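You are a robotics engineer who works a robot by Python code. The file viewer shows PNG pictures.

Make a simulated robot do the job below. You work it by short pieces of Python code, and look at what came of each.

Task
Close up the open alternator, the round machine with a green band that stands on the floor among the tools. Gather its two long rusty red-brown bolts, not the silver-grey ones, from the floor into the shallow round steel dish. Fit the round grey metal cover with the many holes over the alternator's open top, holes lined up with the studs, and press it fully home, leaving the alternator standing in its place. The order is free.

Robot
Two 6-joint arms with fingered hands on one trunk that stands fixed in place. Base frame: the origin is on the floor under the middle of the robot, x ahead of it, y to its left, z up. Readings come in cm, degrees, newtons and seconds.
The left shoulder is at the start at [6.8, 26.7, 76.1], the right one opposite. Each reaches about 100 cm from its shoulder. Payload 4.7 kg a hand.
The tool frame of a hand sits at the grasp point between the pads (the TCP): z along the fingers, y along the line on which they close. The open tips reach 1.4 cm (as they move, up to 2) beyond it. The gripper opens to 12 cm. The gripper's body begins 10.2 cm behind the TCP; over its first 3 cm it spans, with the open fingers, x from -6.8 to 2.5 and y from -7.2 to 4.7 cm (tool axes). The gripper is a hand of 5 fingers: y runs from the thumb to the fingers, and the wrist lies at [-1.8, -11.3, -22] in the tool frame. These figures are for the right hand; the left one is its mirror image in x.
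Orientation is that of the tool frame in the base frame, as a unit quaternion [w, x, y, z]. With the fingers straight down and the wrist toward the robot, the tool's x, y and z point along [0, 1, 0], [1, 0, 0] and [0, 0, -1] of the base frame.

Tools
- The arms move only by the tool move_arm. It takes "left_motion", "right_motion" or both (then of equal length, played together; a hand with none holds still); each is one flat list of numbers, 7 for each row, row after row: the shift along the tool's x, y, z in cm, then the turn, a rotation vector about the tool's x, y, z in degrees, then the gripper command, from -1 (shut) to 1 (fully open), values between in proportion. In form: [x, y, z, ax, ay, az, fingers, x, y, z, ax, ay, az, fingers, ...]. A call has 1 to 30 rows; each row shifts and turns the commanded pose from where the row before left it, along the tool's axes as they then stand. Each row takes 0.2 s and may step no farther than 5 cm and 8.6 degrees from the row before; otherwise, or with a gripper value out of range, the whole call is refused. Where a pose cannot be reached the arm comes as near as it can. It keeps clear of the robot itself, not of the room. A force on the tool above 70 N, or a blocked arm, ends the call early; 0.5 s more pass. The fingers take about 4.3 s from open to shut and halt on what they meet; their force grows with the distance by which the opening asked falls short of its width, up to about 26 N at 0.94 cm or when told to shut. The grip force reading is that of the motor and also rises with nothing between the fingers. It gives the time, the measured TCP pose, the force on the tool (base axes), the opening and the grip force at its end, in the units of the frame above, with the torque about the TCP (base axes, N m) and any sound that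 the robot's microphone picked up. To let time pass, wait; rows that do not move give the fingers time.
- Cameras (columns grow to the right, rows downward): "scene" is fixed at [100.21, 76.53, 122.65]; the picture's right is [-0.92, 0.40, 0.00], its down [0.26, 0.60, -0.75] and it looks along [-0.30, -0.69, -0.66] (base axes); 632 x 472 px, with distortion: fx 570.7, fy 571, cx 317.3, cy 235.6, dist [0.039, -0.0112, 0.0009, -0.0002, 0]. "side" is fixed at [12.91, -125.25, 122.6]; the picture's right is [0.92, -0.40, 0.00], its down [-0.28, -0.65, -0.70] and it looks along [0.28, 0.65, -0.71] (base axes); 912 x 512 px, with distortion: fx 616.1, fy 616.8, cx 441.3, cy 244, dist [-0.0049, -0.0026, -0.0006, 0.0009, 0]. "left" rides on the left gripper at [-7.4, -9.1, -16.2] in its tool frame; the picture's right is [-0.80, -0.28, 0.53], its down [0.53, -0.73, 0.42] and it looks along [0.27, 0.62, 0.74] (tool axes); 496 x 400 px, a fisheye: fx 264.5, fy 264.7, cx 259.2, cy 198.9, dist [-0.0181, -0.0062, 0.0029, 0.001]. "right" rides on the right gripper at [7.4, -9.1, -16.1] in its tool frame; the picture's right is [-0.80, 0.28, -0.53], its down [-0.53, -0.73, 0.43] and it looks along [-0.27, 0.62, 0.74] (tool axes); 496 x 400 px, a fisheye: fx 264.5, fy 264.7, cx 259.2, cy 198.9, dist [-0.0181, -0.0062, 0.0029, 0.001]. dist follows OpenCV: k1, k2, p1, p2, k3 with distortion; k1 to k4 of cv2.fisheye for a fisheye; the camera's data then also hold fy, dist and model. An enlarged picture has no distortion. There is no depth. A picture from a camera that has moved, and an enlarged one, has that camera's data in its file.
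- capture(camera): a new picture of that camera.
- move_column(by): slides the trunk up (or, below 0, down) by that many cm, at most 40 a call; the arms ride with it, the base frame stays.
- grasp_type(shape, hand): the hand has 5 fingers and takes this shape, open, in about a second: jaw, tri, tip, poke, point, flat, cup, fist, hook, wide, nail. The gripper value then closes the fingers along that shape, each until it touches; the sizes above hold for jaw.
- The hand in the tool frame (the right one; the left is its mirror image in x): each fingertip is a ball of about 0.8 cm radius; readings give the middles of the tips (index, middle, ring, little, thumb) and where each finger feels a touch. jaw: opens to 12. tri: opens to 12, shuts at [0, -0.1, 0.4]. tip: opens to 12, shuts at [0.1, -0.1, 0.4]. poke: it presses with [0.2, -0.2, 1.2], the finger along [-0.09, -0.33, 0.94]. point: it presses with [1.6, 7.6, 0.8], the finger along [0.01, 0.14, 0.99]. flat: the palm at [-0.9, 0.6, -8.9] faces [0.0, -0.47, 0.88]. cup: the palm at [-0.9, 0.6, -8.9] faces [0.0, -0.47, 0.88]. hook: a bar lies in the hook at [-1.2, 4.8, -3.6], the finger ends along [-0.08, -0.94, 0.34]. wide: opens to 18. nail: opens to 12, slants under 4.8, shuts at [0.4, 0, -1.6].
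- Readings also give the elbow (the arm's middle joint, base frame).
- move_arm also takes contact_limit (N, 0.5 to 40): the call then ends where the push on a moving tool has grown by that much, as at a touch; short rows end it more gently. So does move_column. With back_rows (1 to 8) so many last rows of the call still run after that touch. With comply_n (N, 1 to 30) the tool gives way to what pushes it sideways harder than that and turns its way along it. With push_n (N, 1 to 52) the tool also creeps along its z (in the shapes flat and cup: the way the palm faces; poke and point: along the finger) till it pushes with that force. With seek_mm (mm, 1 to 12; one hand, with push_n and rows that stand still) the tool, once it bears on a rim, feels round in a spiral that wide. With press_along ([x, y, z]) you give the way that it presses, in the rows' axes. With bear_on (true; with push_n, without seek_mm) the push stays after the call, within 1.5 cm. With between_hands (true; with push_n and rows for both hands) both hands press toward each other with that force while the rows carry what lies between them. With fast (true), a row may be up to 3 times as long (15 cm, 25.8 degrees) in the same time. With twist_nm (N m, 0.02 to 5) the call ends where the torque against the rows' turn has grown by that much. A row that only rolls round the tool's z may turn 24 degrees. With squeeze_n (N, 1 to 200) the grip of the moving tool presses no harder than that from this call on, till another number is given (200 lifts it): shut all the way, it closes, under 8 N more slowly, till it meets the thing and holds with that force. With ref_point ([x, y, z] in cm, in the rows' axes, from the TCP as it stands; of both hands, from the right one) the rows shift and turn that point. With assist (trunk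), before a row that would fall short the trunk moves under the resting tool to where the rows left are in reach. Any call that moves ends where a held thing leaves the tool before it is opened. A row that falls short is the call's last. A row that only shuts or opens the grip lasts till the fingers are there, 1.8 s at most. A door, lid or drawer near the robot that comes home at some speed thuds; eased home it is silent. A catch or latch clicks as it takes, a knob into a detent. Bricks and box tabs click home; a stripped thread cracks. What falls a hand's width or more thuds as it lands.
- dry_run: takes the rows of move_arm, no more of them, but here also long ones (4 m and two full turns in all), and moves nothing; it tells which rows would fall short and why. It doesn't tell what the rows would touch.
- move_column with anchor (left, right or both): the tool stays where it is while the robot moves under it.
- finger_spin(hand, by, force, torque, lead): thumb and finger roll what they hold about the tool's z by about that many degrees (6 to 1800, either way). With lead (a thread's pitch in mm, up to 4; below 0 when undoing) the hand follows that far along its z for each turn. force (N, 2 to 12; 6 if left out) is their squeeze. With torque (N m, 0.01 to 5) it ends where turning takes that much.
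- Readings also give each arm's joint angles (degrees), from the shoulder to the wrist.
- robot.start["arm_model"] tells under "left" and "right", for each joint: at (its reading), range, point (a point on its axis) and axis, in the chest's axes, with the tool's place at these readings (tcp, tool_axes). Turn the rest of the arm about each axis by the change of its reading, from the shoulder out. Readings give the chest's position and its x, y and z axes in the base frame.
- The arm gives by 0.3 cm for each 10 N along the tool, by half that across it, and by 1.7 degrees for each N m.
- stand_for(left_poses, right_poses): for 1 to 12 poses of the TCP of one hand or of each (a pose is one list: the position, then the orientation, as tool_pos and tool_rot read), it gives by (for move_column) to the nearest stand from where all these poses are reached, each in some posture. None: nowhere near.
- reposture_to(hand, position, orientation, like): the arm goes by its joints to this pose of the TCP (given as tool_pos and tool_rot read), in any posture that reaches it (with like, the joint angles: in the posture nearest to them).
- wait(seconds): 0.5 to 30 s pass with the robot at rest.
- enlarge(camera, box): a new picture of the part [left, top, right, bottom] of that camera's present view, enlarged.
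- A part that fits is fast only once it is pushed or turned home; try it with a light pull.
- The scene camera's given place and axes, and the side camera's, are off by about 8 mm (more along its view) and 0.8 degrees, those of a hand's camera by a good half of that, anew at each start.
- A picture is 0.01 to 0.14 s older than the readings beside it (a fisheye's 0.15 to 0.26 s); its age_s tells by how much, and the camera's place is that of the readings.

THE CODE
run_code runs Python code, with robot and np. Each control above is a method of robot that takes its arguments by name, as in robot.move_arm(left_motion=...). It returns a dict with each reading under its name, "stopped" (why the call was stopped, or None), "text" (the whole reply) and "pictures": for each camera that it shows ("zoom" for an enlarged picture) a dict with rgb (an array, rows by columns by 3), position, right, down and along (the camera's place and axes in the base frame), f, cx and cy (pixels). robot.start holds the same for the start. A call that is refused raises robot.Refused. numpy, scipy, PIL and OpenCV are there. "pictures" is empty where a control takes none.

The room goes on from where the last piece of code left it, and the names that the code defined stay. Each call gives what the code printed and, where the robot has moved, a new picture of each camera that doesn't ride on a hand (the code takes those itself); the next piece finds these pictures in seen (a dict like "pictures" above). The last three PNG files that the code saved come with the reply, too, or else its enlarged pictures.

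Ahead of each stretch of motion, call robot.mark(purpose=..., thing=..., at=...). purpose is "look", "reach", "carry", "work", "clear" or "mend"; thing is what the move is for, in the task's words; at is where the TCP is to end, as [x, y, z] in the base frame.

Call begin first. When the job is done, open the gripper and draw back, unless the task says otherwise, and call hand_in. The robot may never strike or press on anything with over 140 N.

Request:
begin()

```text
The code runs in /workdir/runs/start0.
t: 0.0
left_tool_pos: [44.19, 40.69, 37.57]
left_tool_rot: [0.0, 0.707, 0.707, -0.001]
left_contact_force: [0.0, -0.4, 1.2]
left_ft_torque: [-0.01, 0.01, 0.01]
left_grip_width: 11.97
left_grip_force: 0.1
left_shape: jaw
left_fingertips: [[-0.68, 6.77, 0.36], [1.24, 6.84, 0.54], [3.32, 6.93, 0.05], [5.11, 6.71, -2.28], [0.04, -6.91, 0.31]]
left_joint angles: [-4.8, 46.6, 0.0, 137.7, 33.7, -85.7, 31.4]
left_elbow: [7.21, 57.52, 46.62]
right_tool_pos: [42.29, -52.91, 45.0]
right_tool_rot: [-0.001, 0.708, 0.707, 0.0]
right_contact_force: [-0.2, -0.2, 0.4]
right_ft_torque: [0.01, -0.02, 0.05]
right_grip_width: 11.98
right_grip_force: 0.0
right_shape: jaw
right_fingertips: [[0.69, 6.83, 0.49], [-1.3, 6.79, 0.54], [-3.34, 6.89, 0.02], [-5.1, 6.72, -2.26], [-0.05, -6.87, 0.3]]
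right_joint angles: [-29.9, 101.5, 0.0, 129.9, 41.9, -35.0, 63.7]
right_elbow: [6.56, -68.8, 83.85]
trunk travel left (down, up): [-23.8, 70.2]
chest position: [0.03, -0.07, 76.16]
chest axes: [[1.0, 0.0, -0.0018], [0.0, 1.0, 0.0006], [0.0018, -0.0006, 1.0]]
at 0 s; pictures: scene, side
```

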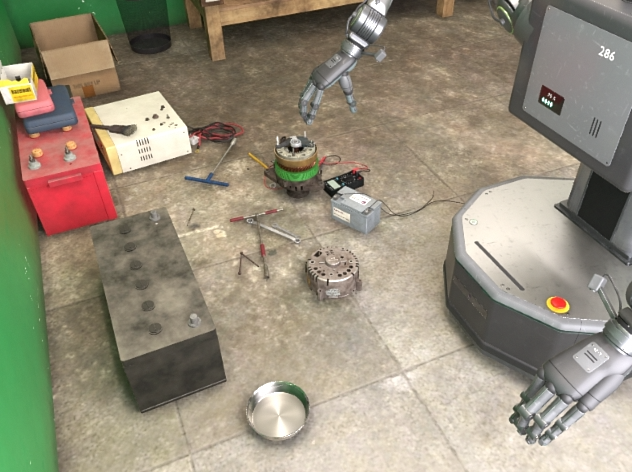

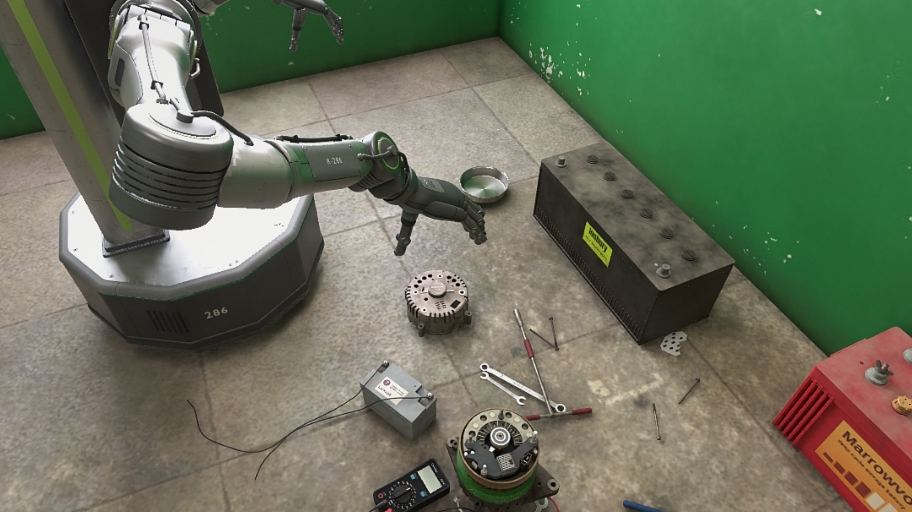

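```python
print(robot.start.keys())
print(robot.start['arm_model'])
for k,v in robot.start['pictures'].items():
    print(k,{a:b for a,b in v.items() if a!='rgb'})
r1=robot.enlarge(camera='side',box=[490,290,590,370])
r2=robot.enlarge(camera='side',box=[630,360,730,450])
r3=robot.enlarge(camera='side',box=[435,392,565,512])
print(r1['text'])
print({a:(b if a!='rgb' else b.shape) for a,b in r1['pictures']['zoom'].items()})
```

```text
dict_keys(['stopped', 'text', 't', 'left_tool_pos', 'left_tool_rot', 'left_contact_force', 'left_ft_torque', 'left_grip_width', 'left_grip_force', 'left_shape', 'left_fingertips', 'left_joint angles', 'left_elbow', 'right_tool_pos', 'right_tool_rot', 'right_contact_force', 'right_ft_torque', 'right_grip_width', 'right_grip_force', 'right_shape', 'right_fingertips', 'right_joint angles', 'right_elbow', 'trunk travel left (down, up)', 'chest position', 'chest axes', 'pictures', 'arm_model'])
{'left': {'at': [-4.76, 46.59, 0.0, 137.68, 33.71, -85.69, 31.45], 'range': [[-66.0, 170.0], [-23.0, 147.0], [0.0, 0.0], [2.0, 144.0], [-164.0, 164.0], [-115.0, 115.0], [-172.0, 172.0]], 'point': [[6.86, 19.17, 0.03], [6.68, 26.72, 0.04], [5.77, 36.01, -8.74], [6.87, 57.76, -29.46], [16.65, 53.98, -26.4], [32.69, 42.46, -16.33], [36.01, 42.46, -20.71]], 'axis': [[0.0005, -0.9555, -0.295], [0.9967, 0.0245, -0.0776], [0.0, 0.0, 0.0], [-0.0395, -0.6882, -0.7245], [-0.7236, 0.5197, -0.4543], [-0.4152, -0.8534, -0.315], [-0.6042, -0.0001, 0.7969]], 'slides': [False, False, False, False, False, False, False], 'tcp': [44.1, 40.67, -38.32], 'tool_axes': [[-0.0006, 1.0, -0.0003], [1.0, 0.0006, 0.003], [0.003, -0.0003, -1.0]]}, 'right': {'at': [-29.89, 101.5, 0.0, 129.95, 41.88, -34.98, 63.68], 'range': [[-66.0, 170.0], [-23.0, 147.0], [0.0, 0.0], [2.0, 144.0], [-164.0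, 164.0], [-115.0, 115.0], [-172.0, 172.0]], 'point': [[6.86, -19.08, 0.06], [5.75, -26.55, 0.34], [5.11, -39.05, 3.06], [6.43, -68.7, 7.87], [15.39, -66.07, 2.2], [30.85, -54.68, -8.89], [34.17, -54.69, -13.28]], 'axis': [[-0.0005, -0.9552, 0.2961], [-0.8678, 0.1475, 0.4745], [0.0, 0.0, 0.0], [0.4944, 0.1607, 0.8543], [0.6973, 0.5135, -0.5001], [0.7146, -0.443, 0.5414], [0.6037, -0.0006, -0.7972]], 'slides': [False, False, False, False, False, False, False], 'tcp': [42.24, -52.92, -30.9], 'tool_axes': [[0.0, 1.0, -0.0007], [1.0, 0.0, 0.0023], [0.0023, -0.0007, -1.0]]}}
scene {'position': array([100.21,  76.53, 122.65]), 'right': array([-0.9177,  0.3972,  0.    ]), 'down': array([ 0.2606,  0.6021, -0.7547]), 'along': array([-0.2998, -0.6926, -0.6561]), 'f': 570.7, 'cx': 317.3, 'cy': 235.6, 'fy': 571.0, 'dist': array([ 0.039 , -0.0112,  0.0009, -0.0002,  0.    ]), 'model': 'radial', 'age_s': 0.032}
right {'position': array([ 33.42, -45.57,  61.22]), 'right': array([ 0.2804, -0.8045,  0.5236]), 'down': array([-0.7329, -0.5317, -0.4244]), 'along': array([ 0.6199, -0.2647, -0.7388]), 'f': 264.5, 'cx': 259.2, 'cy': 198.9, 'fy': 264.7, 'dist': array([-0.0181, -0.0062,  0.0029,  0.001 ]), 'model': 'fisheye', 'age_s': 0.205}
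left {'position': array([35.2 , 33.15, 53.96]), 'right': array([-0.2787, -0.8042, -0.525 ]), 'down': array([-0.7329,  0.5313, -0.4249]), 'along': array([ 0.6207,  0.2664, -0.7374]), 'f': 264.5, 'cx': 259.2, 'cy': 198.9, 'fy': 264.7, 'dist': array([-0.0181, -0.0062,  0.0029,  0.001 ]), 'model': 'fisheye', 'age_s': 0.181}
side {'position': array([  12.91, -125.25,  122.6 ]), 'right': array([ 0.9177, -0.3972,  0.    ]), 'down': array([-0.2822, -0.6519, -0.7039]), 'along': array([ 0.2796,  0.646 , -0.7103]), 'f': 616.1, 'cx': 441.3, 'cy': 244.0, 'fy': 616.8, 'dist': array([-0.0049, -0.0026, -0.0006,  0.0009,  0.    ]), 'model': 'radial', 'age_s': 0.024}
6.43 times; it has an f, cx and cy of its own
{'position': array([  12.91, -125.25,  122.6 ]), 'right': array([ 0.9177, -0.3972,  0.    ]), 'down': array([-0.2822, -0.6519, -0.7039]), 'along': array([ 0.2796,  0.646 , -0.7103]), 'f': 3960.1, 'cx': -178.5, 'cy': -295.5, 'age_s': 0.024, 'rgb': (514, 912, 3)}
at 0 s; pictures: 002_zoom.png, 003_zoom.png, 004_zoom.png
```

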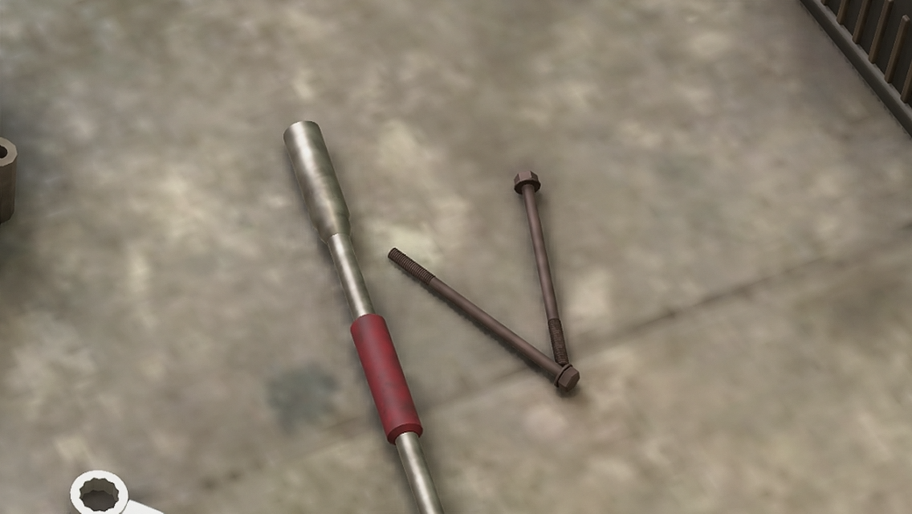

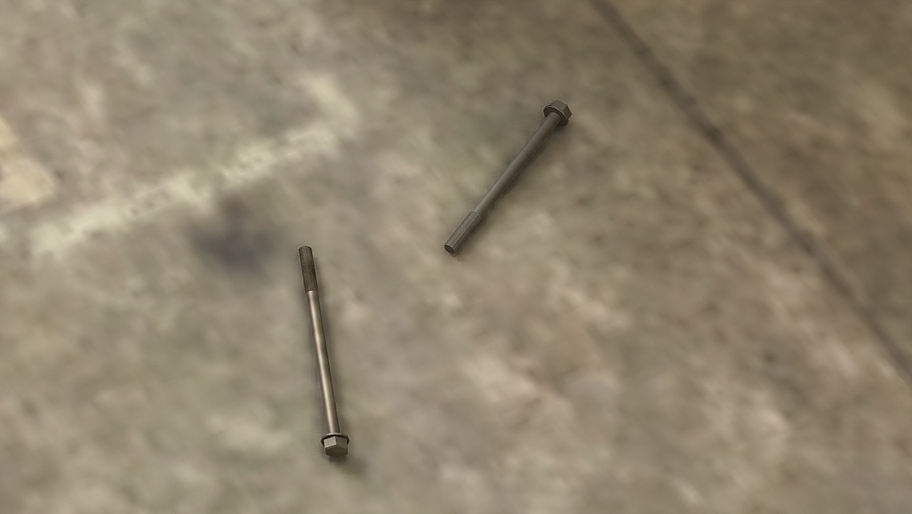

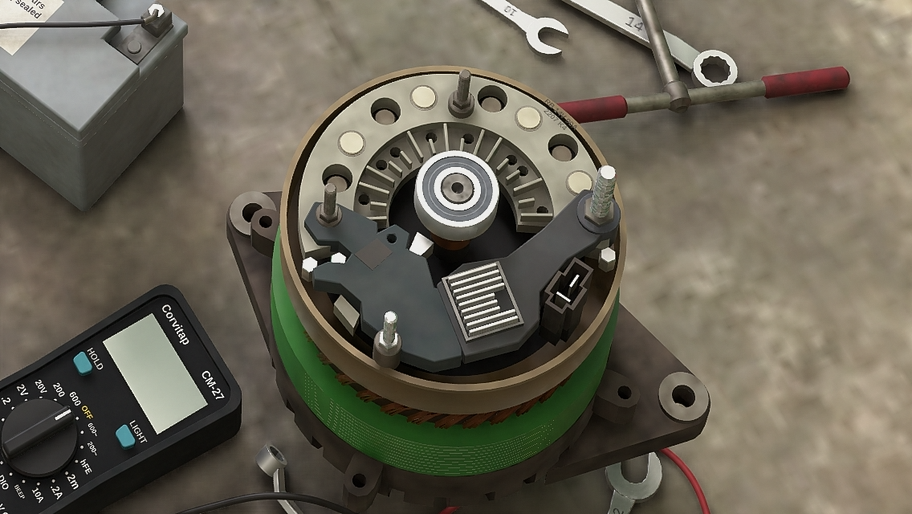

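```python
Z={}
Z['side_bolts']=r1['pictures']['zoom'];Z['side_alt']=r3['pictures']['zoom']
Z['side_cov']=robot.enlarge(camera='side',box=[395,260,480,345])['pictures']['zoom']
Z['scene_cov']=robot.enlarge(camera='scene',box=[295,238,372,310])['pictures']['zoom']
Z['scene_alt']=robot.enlarge(camera='scene',box=[255,125,335,205])['pictures']['zoom']
```

```text
at 0 s; pictures: 005_zoom.png, 006_zoom.png, 007_zoom.png
```

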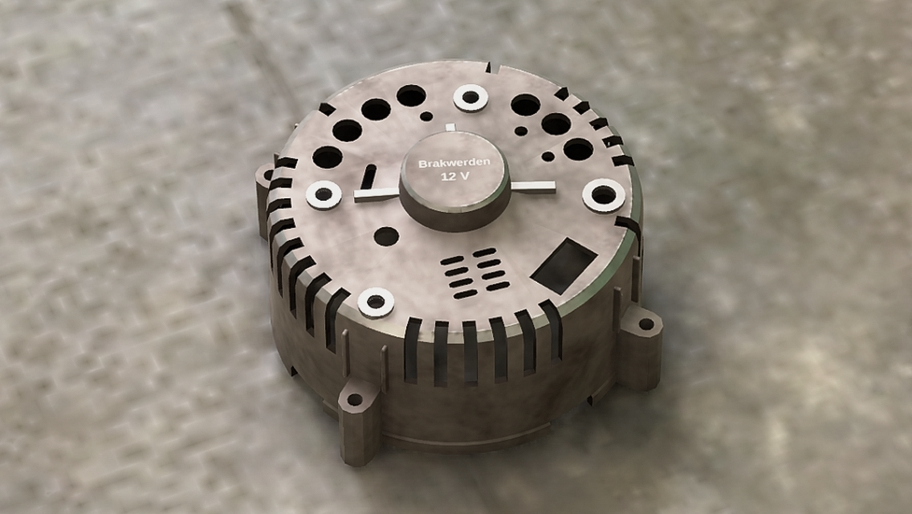

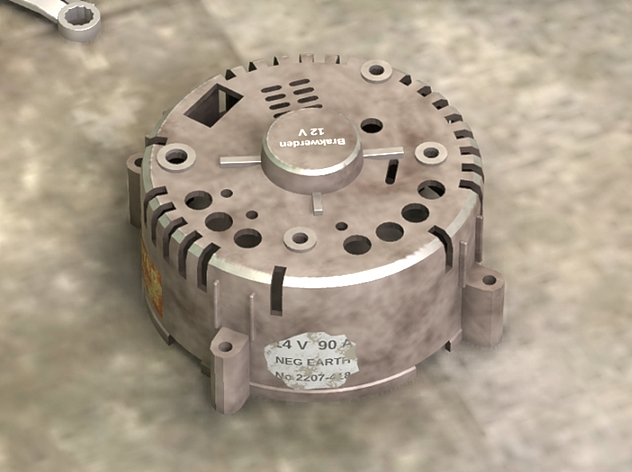

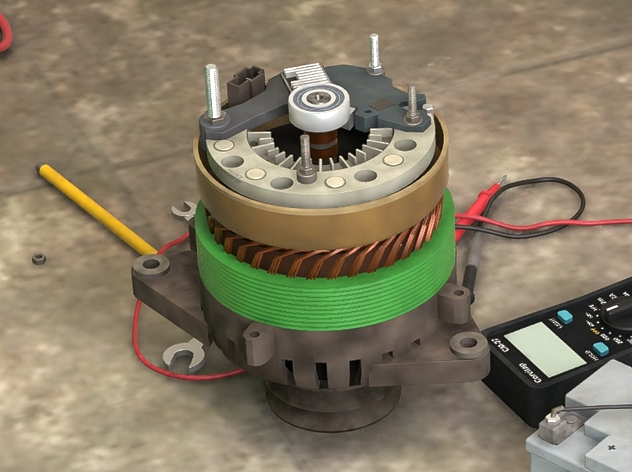

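```python
Z['scene_bolts']=robot.enlarge(camera='scene',box=[215,228,295,292])['pictures']['zoom']
Z['scene_grey']=robot.enlarge(camera='scene',box=[160,180,260,250])['pictures']['zoom']
Z['scene_dish']=robot.enlarge(camera='scene',box=[235,370,325,450])['pictures']['zoom']
```

```text
at 0 s; pictures: 008_zoom.png, 009_zoom.png, 010_zoom.png
```

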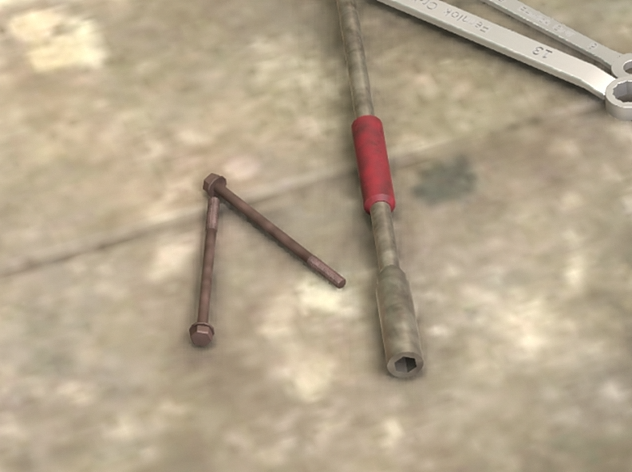

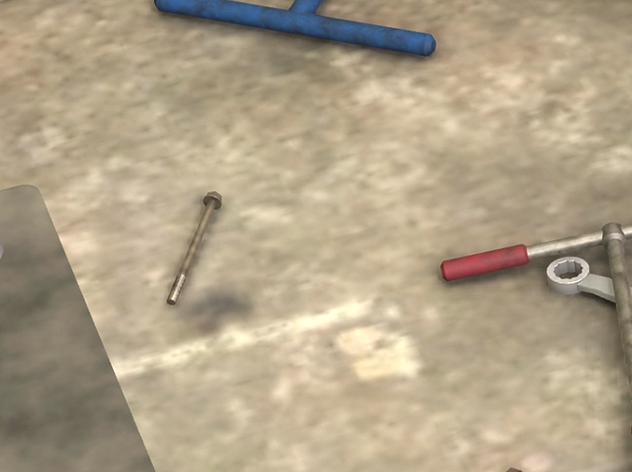

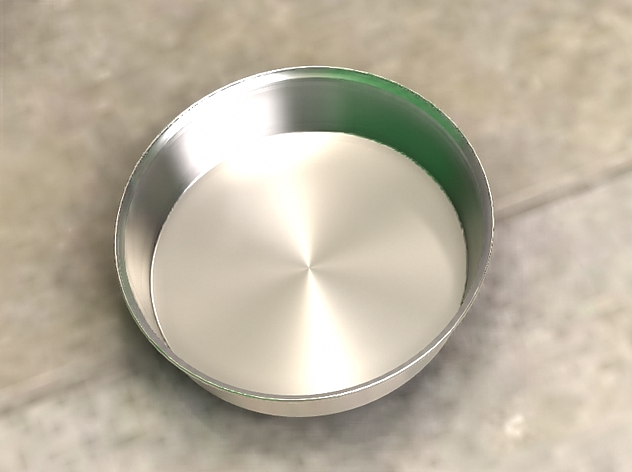

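```python
import cv2
from PIL import Image
from scipy.spatial.transform import Rotation as Rot
np.set_printoptions(precision=2,suppress=True,linewidth=150)
def ray(p,u,v):
    fx=p['f'];fy=p.get('fy',fx)
    K=np.array([[fx,0,p['cx']],[0,fy,p['cy']],[0,0,1]])
    pt=np.array([[[u,v]]],float)
    m=p.get('model')
    if m=='fisheye': x,y=cv2.fisheye.undistortPoints(pt,K,np.array(p['dist']).reshape(4,1))[0,0]
    elif m=='radial': x,y=cv2.undistortPoints(pt,K,np.array(p['dist']))[0,0]
    else: x,y=(u-p['cx'])/fx,(v-p['cy'])/fy
    d=x*np.array(p['right'])+y*np.array(p['down'])+np.array(p['along'])
    return np.array(p['position'],float),d/np.linalg.norm(d)
def proj(p,X):
    X=np.atleast_2d(X)-p['position']
    C=np.stack([X@p['right'],X@p['down'],X@p['along']],1)
    fx=p['f'];fy=p.get('fy',fx)
    K=np.array([[fx,0,p['cx']],[0,fy,p['cy']],[0,0,1]])
    m=p.get('model')
    if m=='fisheye': return cv2.fisheye.projectPoints(C.reshape(-1,1,3),np.zeros(3),np.zeros(3),K,np.array(p['dist']).reshape(4,1))[0].reshape(-1,2)
    if m=='radial': return cv2.projectPoints(C,np.zeros(3),np.zeros(3),K,np.array(p['dist']))[0].reshape(-1,2)
    return np.stack([fx*C[:,0]/C[:,2]+p['cx'],fy*C[:,1]/C[:,2]+p['cy']],1)
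def onz(p,u,v,z=0):
    o,d=ray(p,u,v);return o+d*(z-o[2])/d[2]
def tri(*obs):
    A=np.zeros((3,3));b=np.zeros(3);rs=[ray(*o) for o in obs]
    for o,d in rs:
        M=np.eye(3)-np.outer(d,d);A+=M;b+=M@o
    X=np.linalg.solve(A,b)
    return X,[round(float(np.linalg.norm(np.cross(X-o,d))),2) for o,d in rs]
pairs={
'A_head':(('side_bolts',568,379),('scene_bolts',214,183)),
'A_tip':(('side_bolts',392,253),('scene_bolts',342,283)),
'B_head':(('side_bolts',527,181),('scene_bolts',202,336)),
'B_tip':(('side_bolts',562,362),('scene_bolts',214,198)),
'sock':(('side_bolts',301,131),('scene_bolts',405,365)),
'c_big':(('side_cov',604,194),('scene_cov',176,156)),
'c_1':(('side_cov',470,97),('scene_cov',300,238)),
'c_2':(('side_cov',323,194),('scene_cov',431,152)),
'c_3':(('side_cov',376,302),('scene_cov',376,69)),
'c_top':(('side_cov',454,168),('scene_cov',312,139)),
'a_big':(('side_alt',607,172),('scene_alt',211,67)),
'a_1':(('side_alt',465,72),('scene_alt',306,137)),
'a_2':(('side_alt',330,187),('scene_alt',412,87)),
'a_3':(('side_alt',390,316),('scene_alt',374,36)),
'a_top':(('side_alt',457,187),('scene_alt',319,97)),
}
for k,(a,b) in pairs.items():
    print(k,*tri((Z[a[0]],)+a[1:],(Z[b[0]],)+b[1:]), onz(Z[a[0]],*a[1:],.4), onz(Z[b[0]],*b[1:],.4))
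print('dish',onz(Z['scene_dish'],309,267,0.2))
for c in ('left','right'):
    Image.fromarray(robot.start['pictures'][c]['rgb']).resize((992,800),Image.BICUBIC).save(c+'.png')
```

```text
A_head [ 71.   -56.53  -0.43] [1.87, 1.87] [ 72.45 -57.53   0.4 ] [ 69.64 -54.46   0.4 ]
A_tip [ 67.94 -48.61  -0.65] [1.88, 1.88] [ 69.29 -49.84   0.4 ] [ 66.63 -46.47   0.4 ]
B_head [ 74.34 -47.82  -0.46] [1.91, 1.91] [ 75.8  -48.89   0.4 ] [ 72.92 -45.8    0.4 ]
B_tip [ 71.26 -55.72  -0.54] [1.86, 1.86] [ 72.65 -56.78   0.4 ] [ 69.93 -53.56   0.4 ]
sock [ 67.32 -42.34  -0.04] [1.87, 1.87] [ 68.92 -43.22   0.4 ] [ 65.83 -40.91   0.4 ]
c_big [ 54.9  -36.46   6.74] [1.81, 1.81] [ 58.97 -32.34   0.4 ] [ 50.71 -41.81   0.4 ]
c_1 [ 52.01 -29.42   6.79] [1.81, 1.81] [ 55.9  -24.95   0.4 ] [ 47.6 -34.5   0.4]
c_2 [ 44.45 -31.89   6.86] [1.8, 1.8] [ 47.91 -27.56   0.4 ] [ 39.55 -37.27   0.4 ]
c_3 [ 44.31 -37.91   6.83] [1.8, 1.8] [ 47.76 -33.92   0.4 ] [ 39.44 -43.57   0.4 ]
c_top [ 49.48 -33.72   8.04] [1.79, 1.79] [ 53.64 -28.44   0.4 ] [ 44.34 -40.32   0.4 ]
a_big [ 47.67 -82.71  21.96] [1.57, 1.57] [ 56.94 -74.24   0.4 ] [  34.85 -115.57    0.4 ]
a_1 [ 44.8  -75.59  20.63] [1.65, 1.65] [ 52.98 -66.45   0.4 ] [  32.13 -104.66    0.4 ]
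a_2 [ 37.27 -78.04  20.56] [1.59, 1.59] [ 43.84 -69.46   0.4 ] [  23.15 -107.66    0.4 ]
a_3 [ 37.1  -84.08  20.6 ] [1.57, 1.57] [ 43.63 -76.65   0.4 ] [  22.96 -114.92    0.4 ]
a_top [ 42.23 -79.98  20.11] [1.61, 1.61] [ 49.66 -71.98   0.4 ] [  29.46 -108.99    0.4 ]
dish [78.72  3.68  0.2 ]
at 0 s; pictures: left.png, right.png
```

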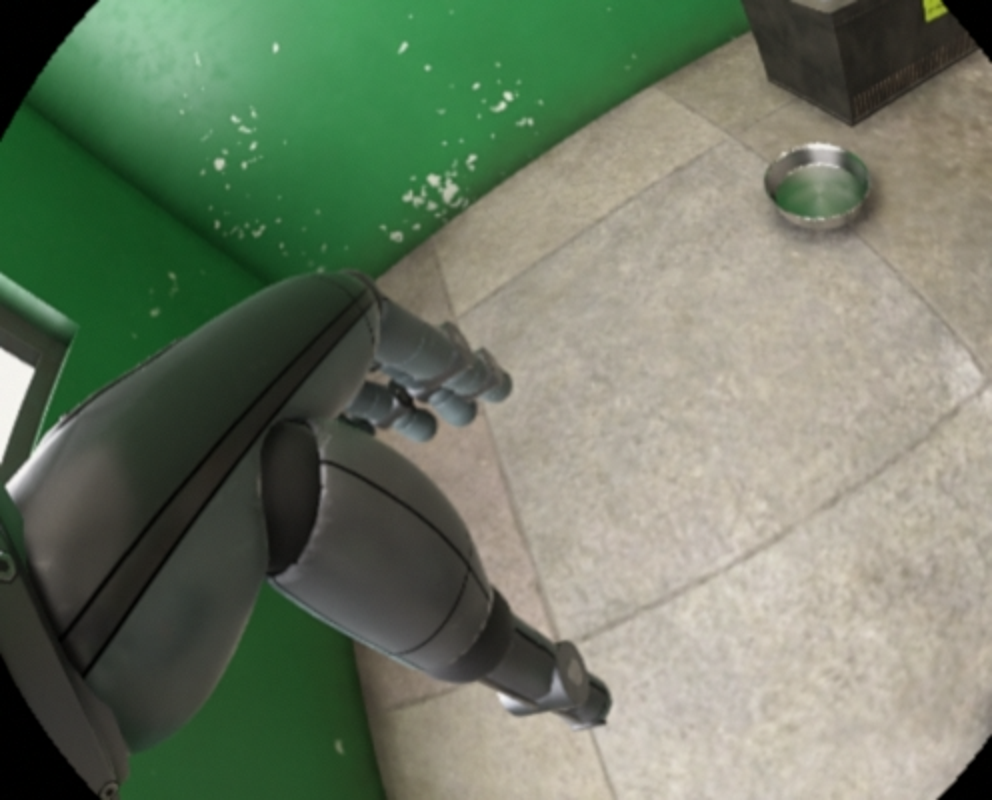

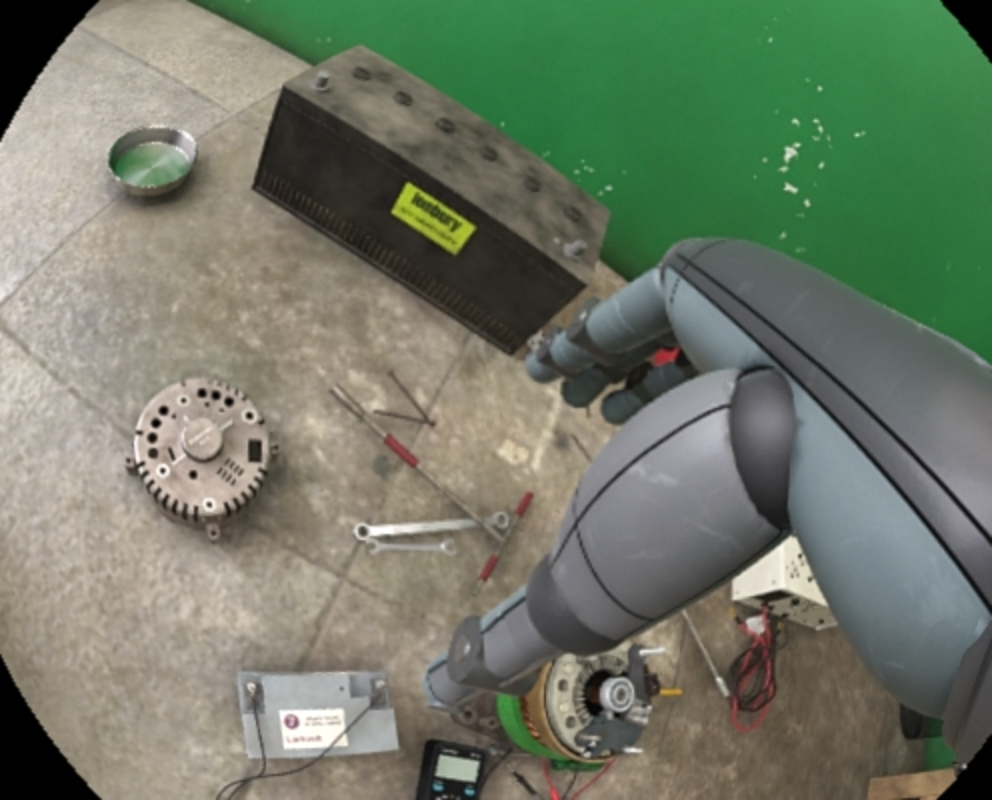

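```python
Z['r0_cov']=robot.enlarge(camera='right',box=[55,180,150,275])['pictures']['zoom']
Z['r0_bolts']=robot.enlarge(camera='right',box=[155,170,240,238])['pictures']['zoom']
Z['r0_alt']=robot.enlarge(camera='right',box=[245,305,345,390])['pictures']['zoom']
for k in ('r0_cov','r0_bolts','r0_alt'): print({a:(b if a!='rgb' else b.shape) for a,b in Z[k].items()})
def show(p,name,s=2,box=None):
    im=Image.fromarray(p['rgb'])
    if box: im=im.crop(box)
    im.resize((int(im.width*s),int(im.height*s)),Image.BICUBIC).save(name+'.png')
for k in ('r0_cov','r0_bolts','r0_alt'): show(Z[k],k)
```

```text
{'position': array([ 33.42, -45.57,  61.22]), 'right': array([ 0.28, -0.8 ,  0.52]), 'down': array([-0.73, -0.53, -0.42]), 'along': array([ 0.62, -0.26, -0.74]), 'f': 831.1, 'cx': 861.9, 'cy': 125.6, 'age_s': 0.205, 'rgb': (496, 496, 3)}
{'position': array([ 33.42, -45.57,  61.22]), 'right': array([ 0.28, -0.8 ,  0.52]), 'down': array([-0.73, -0.53, -0.42]), 'along': array([ 0.62, -0.26, -0.74]), 'f': 1426.4, 'cx': 599.4, 'cy': 218.1, 'age_s': 0.205, 'rgb': (496, 496, 3)}
{'position': array([ 33.42, -45.57,  61.22]), 'right': array([ 0.28, -0.8 ,  0.52]), 'down': array([-0.73, -0.53, -0.42]), 'along': array([ 0.62, -0.26, -0.74]), 'f': 958.3, 'cx': 76.6, 'cy': -408.4, 'age_s': 0.205, 'rgb': (496, 496, 3)}
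at 0 s; pictures: r0_cov.png, r0_bolts.png, r0_alt.png
```

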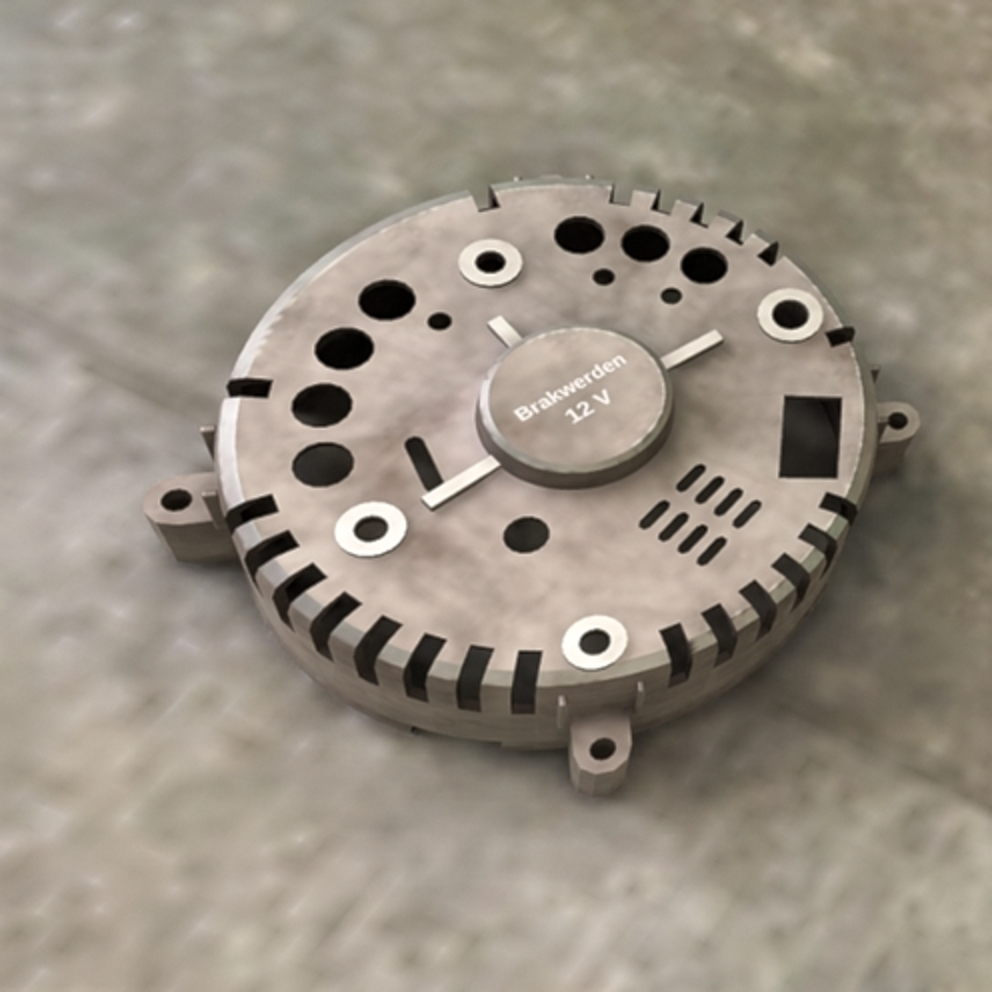

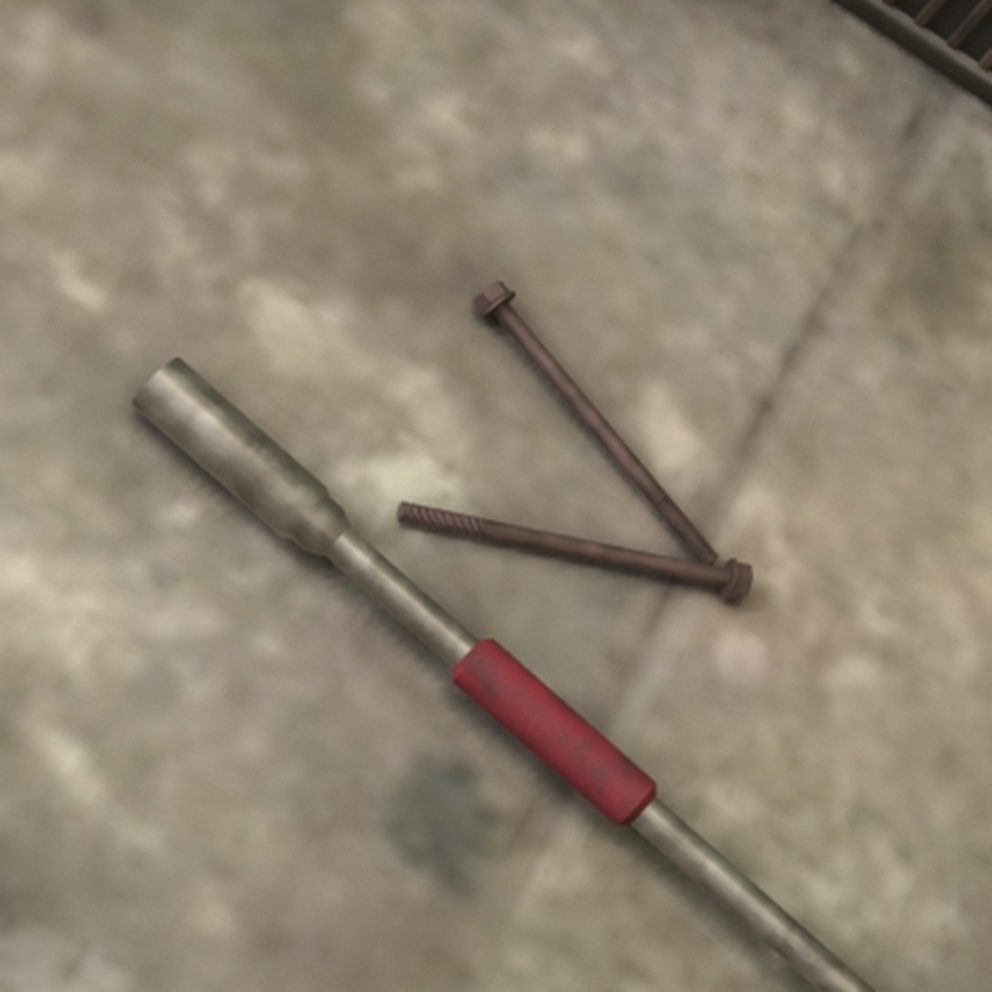

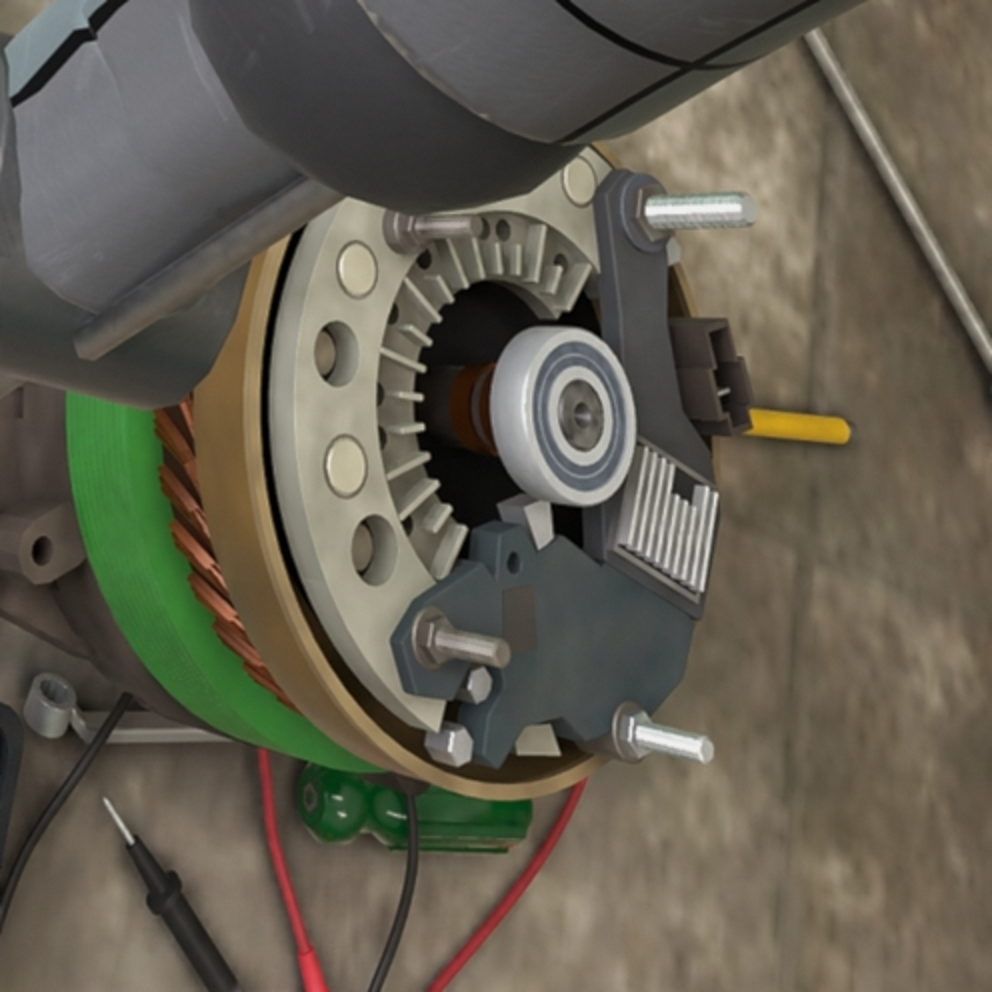

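```python
Z['r0_dish']=robot.enlarge(camera='right',box=[45,52,108,110])['pictures']['zoom']
Z['l0_dish']=robot.enlarge(camera='left',box=[372,55,446,125])['pictures']['zoom']
Z['side_dish']=robot.enlarge(camera='side',box=[445,150,525,225])['pictures']['zoom']
for k in ('r0_dish','l0_dish'): show(Z[k],k)
show(Z['side_dish'],'side_dish',1)
```

```text
at 0 s; pictures: r0_dish.png, l0_dish.png, side_dish.png
```

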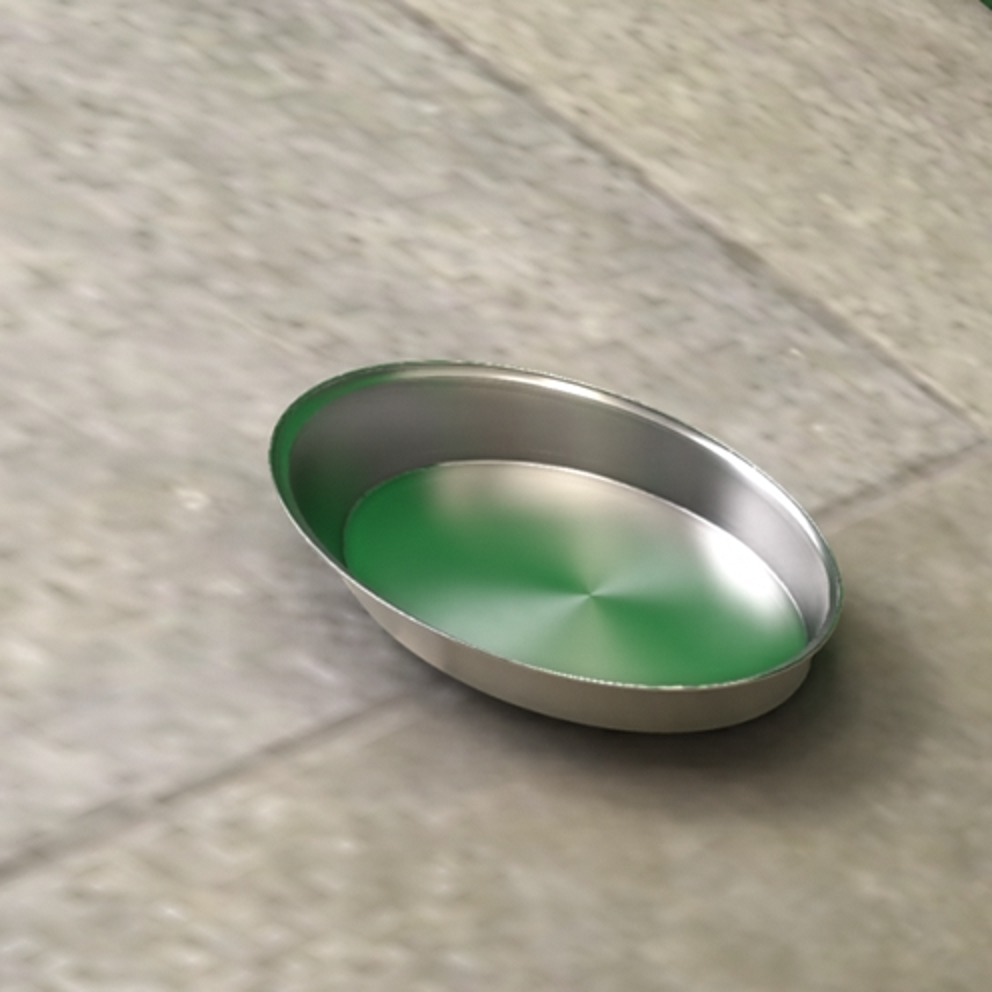

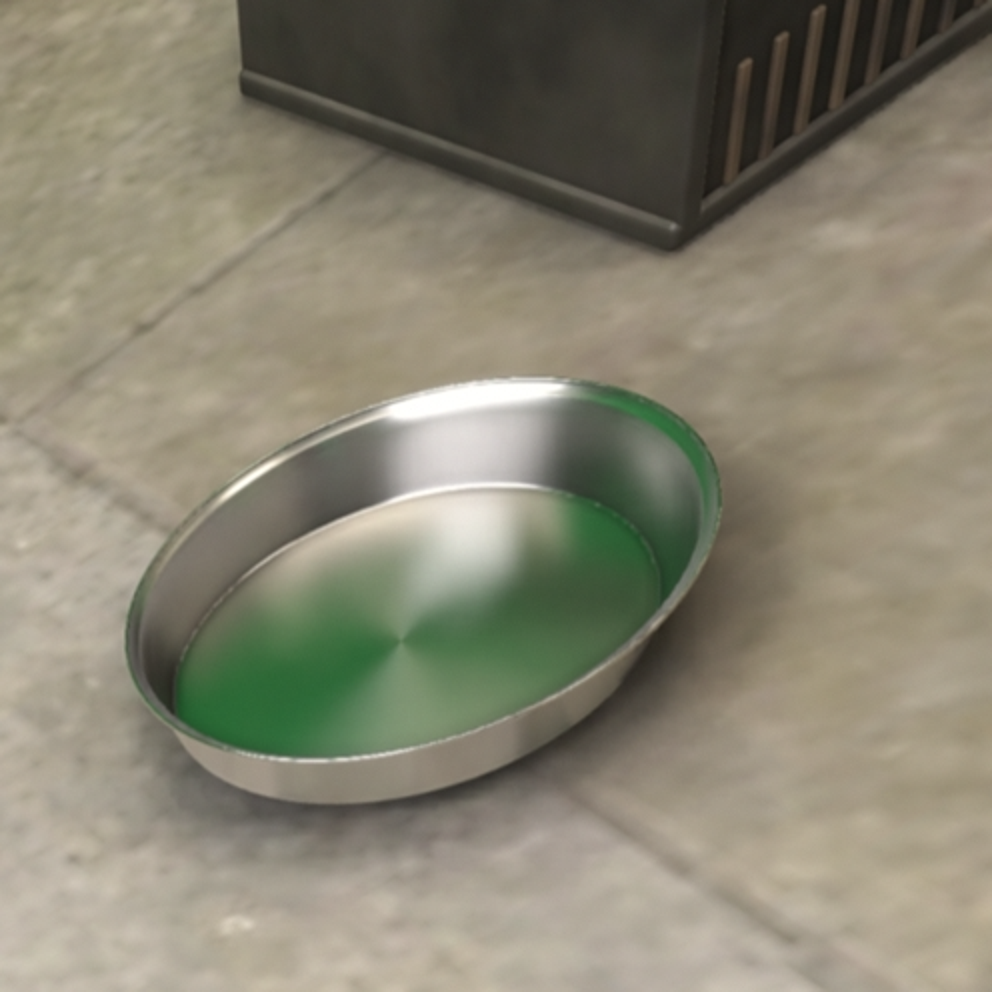

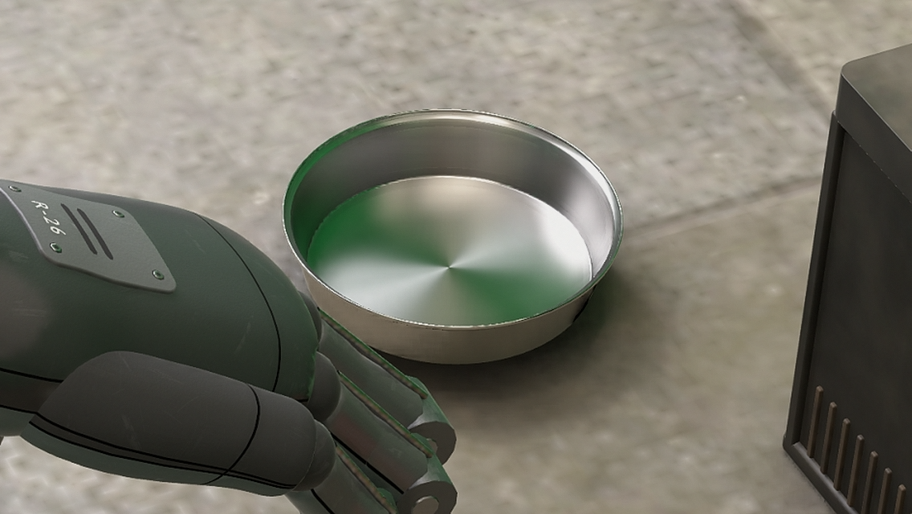

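```python
from scipy.optimize import least_squares
OBS=[]
for k,(a,b) in pairs.items():
    if k in('sock','B_tip','A_head','B_head'): continue
    OBS.append((k,)+a);OBS.append((k,)+b)
def add(view,s=1,**kw):
    for k,(u,v) in kw.items(): OBS.append((k,view,(u+.5)/s-.5,(v+.5)/s-.5))
add('r0_cov',2,c_big=(790,314),c_1=(490.5,262),c_2=(370,528),c_3=(595,641.5),c_e1=(176,499),c_e2=(602,748),c_e3=(898,421),c_h=(526,534))
add('side_cov',1,c_e2=(354.5,400),c_e3=(647,323.5),c_h=(386,236))
add('scene_cov',1,c_e1=(489,280),c_h=(371,125))
add('r0_alt',2,a_big=(748,210),a_1=(477,226),a_2=(502,653),a_3=(706,749),a_top=(582,415))
add('r0_bolts',2,A_tip=(401,513),A_fl=(729,579),B_fl=(499,306),B_thr=(660,501),A_thr=(484,530))
add('side_bolts',1,A_fl=(563,376),B_fl=(527.5,185),B_thr=(554,320),A_thr=(432,282))
add('scene_bolts',1,A_fl=(217,187),B_fl=(202,331),B_thr=(211,229),A_thr=(309,258))
add('r0_dish',2,dish=(589,596));add('l0_dish',2,dish=(403,640));add('side_dish',1,dish=(449,267));add('scene_dish',1,dish=(309,267))
ZP={'dish':(0.15,0.1),'A_tip':(0.27,.05),'A_fl':(0.6,.08),'B_fl':(0.6,.08),'B_thr':(.35,.06),'A_thr':(.35,.06)}
def camof(v): return {'sc':'scene','si':'side'}.get(v[:2]) or {'r':'right','l':'left'}[v[0]]
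CAMS=['scene','side','right','left']
OFF={c:np.zeros(6) for c in CAMS}
def corr(p,off):
    R=np.stack([p['right'],p['down'],p['along']],1)
    q=dict(p);q['position']=np.array(p['position'])+R@off[:3]
    R2=R@Rot.from_rotvec(np.radians(off[3:])).as_matrix()
    q['right'],q['down'],q['along']=R2.T
    return q
def C(v): return corr(Z[v],OFF[camof(v)])
def BA(verbose=True):
    global P
    names=sorted({o[0] for o in OBS if sum(q[0]==o[0] for q in OBS)>1})
    X0=[tri(*[(C(o[1]),o[2],o[3]) for o in OBS if o[0]==n])[0] for n in names]
    ob=[o for o in OBS if o[0] in names]
    def f(x):
        off={c:x[6*i:6*i+6] for i,c in enumerate(CAMS)}
        X=dict(zip(names,x[24:].reshape(-1,3)))
        cs={v:corr(Z[v],off[camof(v)]) for v in {o[1] for o in ob}}
        r=[]
        for n,v,a,b in ob:
            d=np.linalg.norm(X[n]-cs[v]['position'])
            s=np.hypot(0.8,(0.05 if n[0] in 'AB' else 0.02)*cs[v]['f']/d)
            r+=list((proj(cs[v],X[n])[0]-(a,b))/s)
        for c in CAMS:
            k=1 if c[0]=='s' else .55
            r+=list(off[c]/(k*np.array([.5,.5,.8,.5,.5,.5])))
        for n,(z,s) in ZP.items():
            if n in X: r.append((X[n][2]-z)/s)
        return np.array(r)
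    s=least_squares(f,np.concatenate([np.concatenate([OFF[c] for c in CAMS]),np.ravel(X0)]))
    cov=np.linalg.inv(s.jac.T@s.jac);sd=np.sqrt(np.diag(cov))
    for i,c in enumerate(CAMS): OFF[c]=s.x[6*i:6*i+6];print(c,OFF[c],sd[6*i:6*i+6])
    P=dict(zip(names,s.x[24:].reshape(-1,3)))
    if verbose:
        for i,n in enumerate(names): print(n,P[n],sd[24+3*i:27+3*i])
    rr=s.fun[:2*len(ob)].reshape(-1,2)
    print('rms',np.sqrt((rr**2).mean()),[(o[0],o[1],r.round(1)) for o,r in zip(ob,rr) if np.abs(r).max()>2])
BA()
```

```text
scene [-0.41  0.88  0.47  0.77 -0.8   0.69] [0.4  0.37 0.53 0.12 0.16 0.17]
side [-0.08 -1.21 -1.07 -0.68 -0.28 -0.2 ] [0.36 0.3  0.49 0.11 0.16 0.18]
right [-0.06  0.44  0.48 -0.25  0.49 -0.63] [0.22 0.2  0.26 0.16 0.16 0.13]
left [-0.   -0.01 -0.01  0.01 -0.   -0.01] [0.25 0.24 0.39 0.23 0.23 0.25]
A_fl [ 71.48 -57.91   0.54] [0.34 0.28 0.05]
A_thr [ 69.19 -52.14   0.33] [0.34 0.28 0.05]
A_tip [ 68.44 -50.27   0.24] [0.34 0.27 0.04]
B_fl [ 74.74 -49.65   0.51] [0.34 0.28 0.05]
B_thr [ 72.5  -55.53   0.37] [0.34 0.28 0.05]
a_1 [ 45.32 -77.08  21.85] [0.31 0.28 0.11]
a_2 [ 37.79 -79.59  21.83] [0.31 0.28 0.12]
a_3 [ 37.67 -85.58  21.91] [0.32 0.29 0.12]
a_big [ 48.23 -84.1   23.26] [0.31 0.29 0.11]
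a_top [ 42.8  -81.44  21.34] [0.32 0.28 0.11]
c_1 [ 52.37 -31.12   7.27] [0.31 0.26 0.09]
c_2 [ 44.81 -33.64   7.36] [0.31 0.25 0.11]
c_3 [ 44.7  -39.65   7.42] [0.31 0.25 0.1 ]
c_big [ 55.3  -38.12   7.35] [0.31 0.26 0.08]
c_e1 [ 44.23 -28.78   3.49] [0.32 0.26 0.12]
c_e2 [ 43.14 -41.08   3.54] [0.32 0.26 0.15]
c_e3 [ 55.46 -42.22   3.58] [0.33 0.26 0.13]
c_h [ 46.4  -36.54   7.18] [0.31 0.25 0.1 ]
c_top [ 49.84 -35.42   8.58] [0.31 0.26 0.09]
dish [80.78  1.38  0.52] [0.35 0.3  0.08]
rms 0.40842649448400703 []
at 0 s; pictures: none, as the robot has not moved
```

```python
ZP['dish']=(0.4,0.4);BA()
def Rz(yaw):
    a=np.radians(yaw);y=np.array([np.cos(a),np.sin(a),0]);z=np.array([0,0,-1.]);return np.stack([np.cross(y,z),y,z],1)
def q_of(R):
    x,y,z,w=Rot.from_matrix(R).as_quat();return [w,x,y,z]
def R_of(q): return Rot.from_quat([q[1],q[2],q[3],q[0]]).as_matrix()
def pose(p,yaw): return [float(v) for v in list(p)+q_of(Rz(yaw))]
Z['scene_0']=robot.start['pictures']['scene'];Z['side_0']=robot.start['pictures']['side']
print('batt',onz(C('side_0'),533,217),onz(C('side_0'),641,345),tri((C('side_0'),541,160),(C('scene_0'),216,329)),tri((C('side_0'),659,293),(C('scene_0'),165,207)))
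print('small batt',tri((C('side_0'),436,396),(C('scene_0'),345,187)))
print('dish rim',[onz(C('scene_dish'),u,v,3.8) for u,v in[(115,245),(494,222),(305,67),(300,399)]],[onz(C('side_dish'),u,v,3.8) for u,v in[(282,212),(622,220),(450,109),(455,328)]])
ps=[pose([73.5,-53,-1],-21),pose([70.2,-54.6,-1],21.7),pose([80.5,1.4,1],21),pose([80.5,1.4,10],21),pose([49.8,-35.4,3],-20),pose([49.8,-35.4,28],-20),pose([42.8,-81.4,30],-20),pose([42.8,-81.4,16],-20)]
print(robot.stand_for(right_poses=ps)['text'])
for p in ps: print(robot.stand_for(right_poses=[p])['text'])
```

```text
scene [-0.41 -0.03  0.38  0.36 -0.64  0.49] [0.4  0.4  0.53 0.14 0.16 0.17]
side [ 0.08 -0.35 -0.72 -0.12 -0.5   0.01] [0.36 0.33 0.5  0.14 0.16 0.18]
right [-0.22  0.35  0.3  -0.12 -0.01 -0.24] [0.22 0.2  0.26 0.16 0.18 0.14]
left [-0.15 -0.03  0.22 -0.01 -0.21 -0.09] [0.26 0.24 0.39 0.23 0.23 0.25]
A_fl [ 71.27 -57.01   0.53] [0.34 0.32 0.05]
A_thr [ 68.99 -51.25   0.36] [0.34 0.31 0.05]
A_tip [ 68.24 -49.37   0.27] [0.34 0.31 0.04]
B_fl [ 74.53 -48.76   0.56] [0.34 0.31 0.05]
B_thr [ 72.29 -54.63   0.38] [0.34 0.32 0.05]
a_1 [ 45.18 -76.39  21.61] [0.31 0.3  0.11]
a_2 [ 37.65 -78.9   21.57] [0.31 0.3  0.13]
a_3 [ 37.53 -84.88  21.59] [0.32 0.31 0.13]
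a_big [ 48.08 -83.42  22.94] [0.31 0.31 0.12]
a_top [ 42.65 -80.74  21.06] [0.32 0.3  0.12]
c_1 [ 52.22 -30.31   7.54] [0.31 0.29 0.1 ]
c_2 [ 44.67 -32.83   7.61] [0.31 0.29 0.11]
c_3 [ 44.55 -38.84   7.6 ] [0.31 0.29 0.11]
c_big [ 55.14 -37.31   7.54] [0.31 0.29 0.08]
c_e1 [ 44.08 -27.93   3.8 ] [0.32 0.29 0.13]
c_e2 [ 42.98 -40.22   3.72] [0.32 0.3  0.15]
c_e3 [ 55.29 -41.36   3.74] [0.33 0.3  0.13]
c_h [ 46.25 -35.73   7.4 ] [0.31 0.29 0.11]
c_top [ 49.69 -34.62   8.8 ] [0.31 0.29 0.1 ]
dish [80.54  2.19  1.21] [0.35 0.32 0.14]
rms 0.3468801556866173 []
batt [ 88.91 -13.65   0.  ] [ 90.69 -63.89   0.  ] (array([ 89.32, -13.01,  20.31]), [0.1, 0.1]) (array([ 90.19, -64.07,  19.98]), [0.25, 0.25])
small batt (array([ 35.14, -62.67,  11.8 ]), [2.34, 2.34])
dish rim [array([87.64, -0.23,  3.8 ]), array([73.55,  4.84,  3.8 ]), array([77.88, -5.02,  3.8 ]), array([83.24,  8.93,  3.8 ])] [array([74.  ,  5.82,  3.8 ]), array([87.52, -0.66,  3.8 ]), array([84.  ,  9.44,  3.8 ]), array([77.61, -4.24,  3.8 ])]
by: None
by: -20.0
by: None
by: None
by: None
by: 0.0
by: 0.0
by: -10.0
by: -20.0
at 0 s; pictures: scene, side
```

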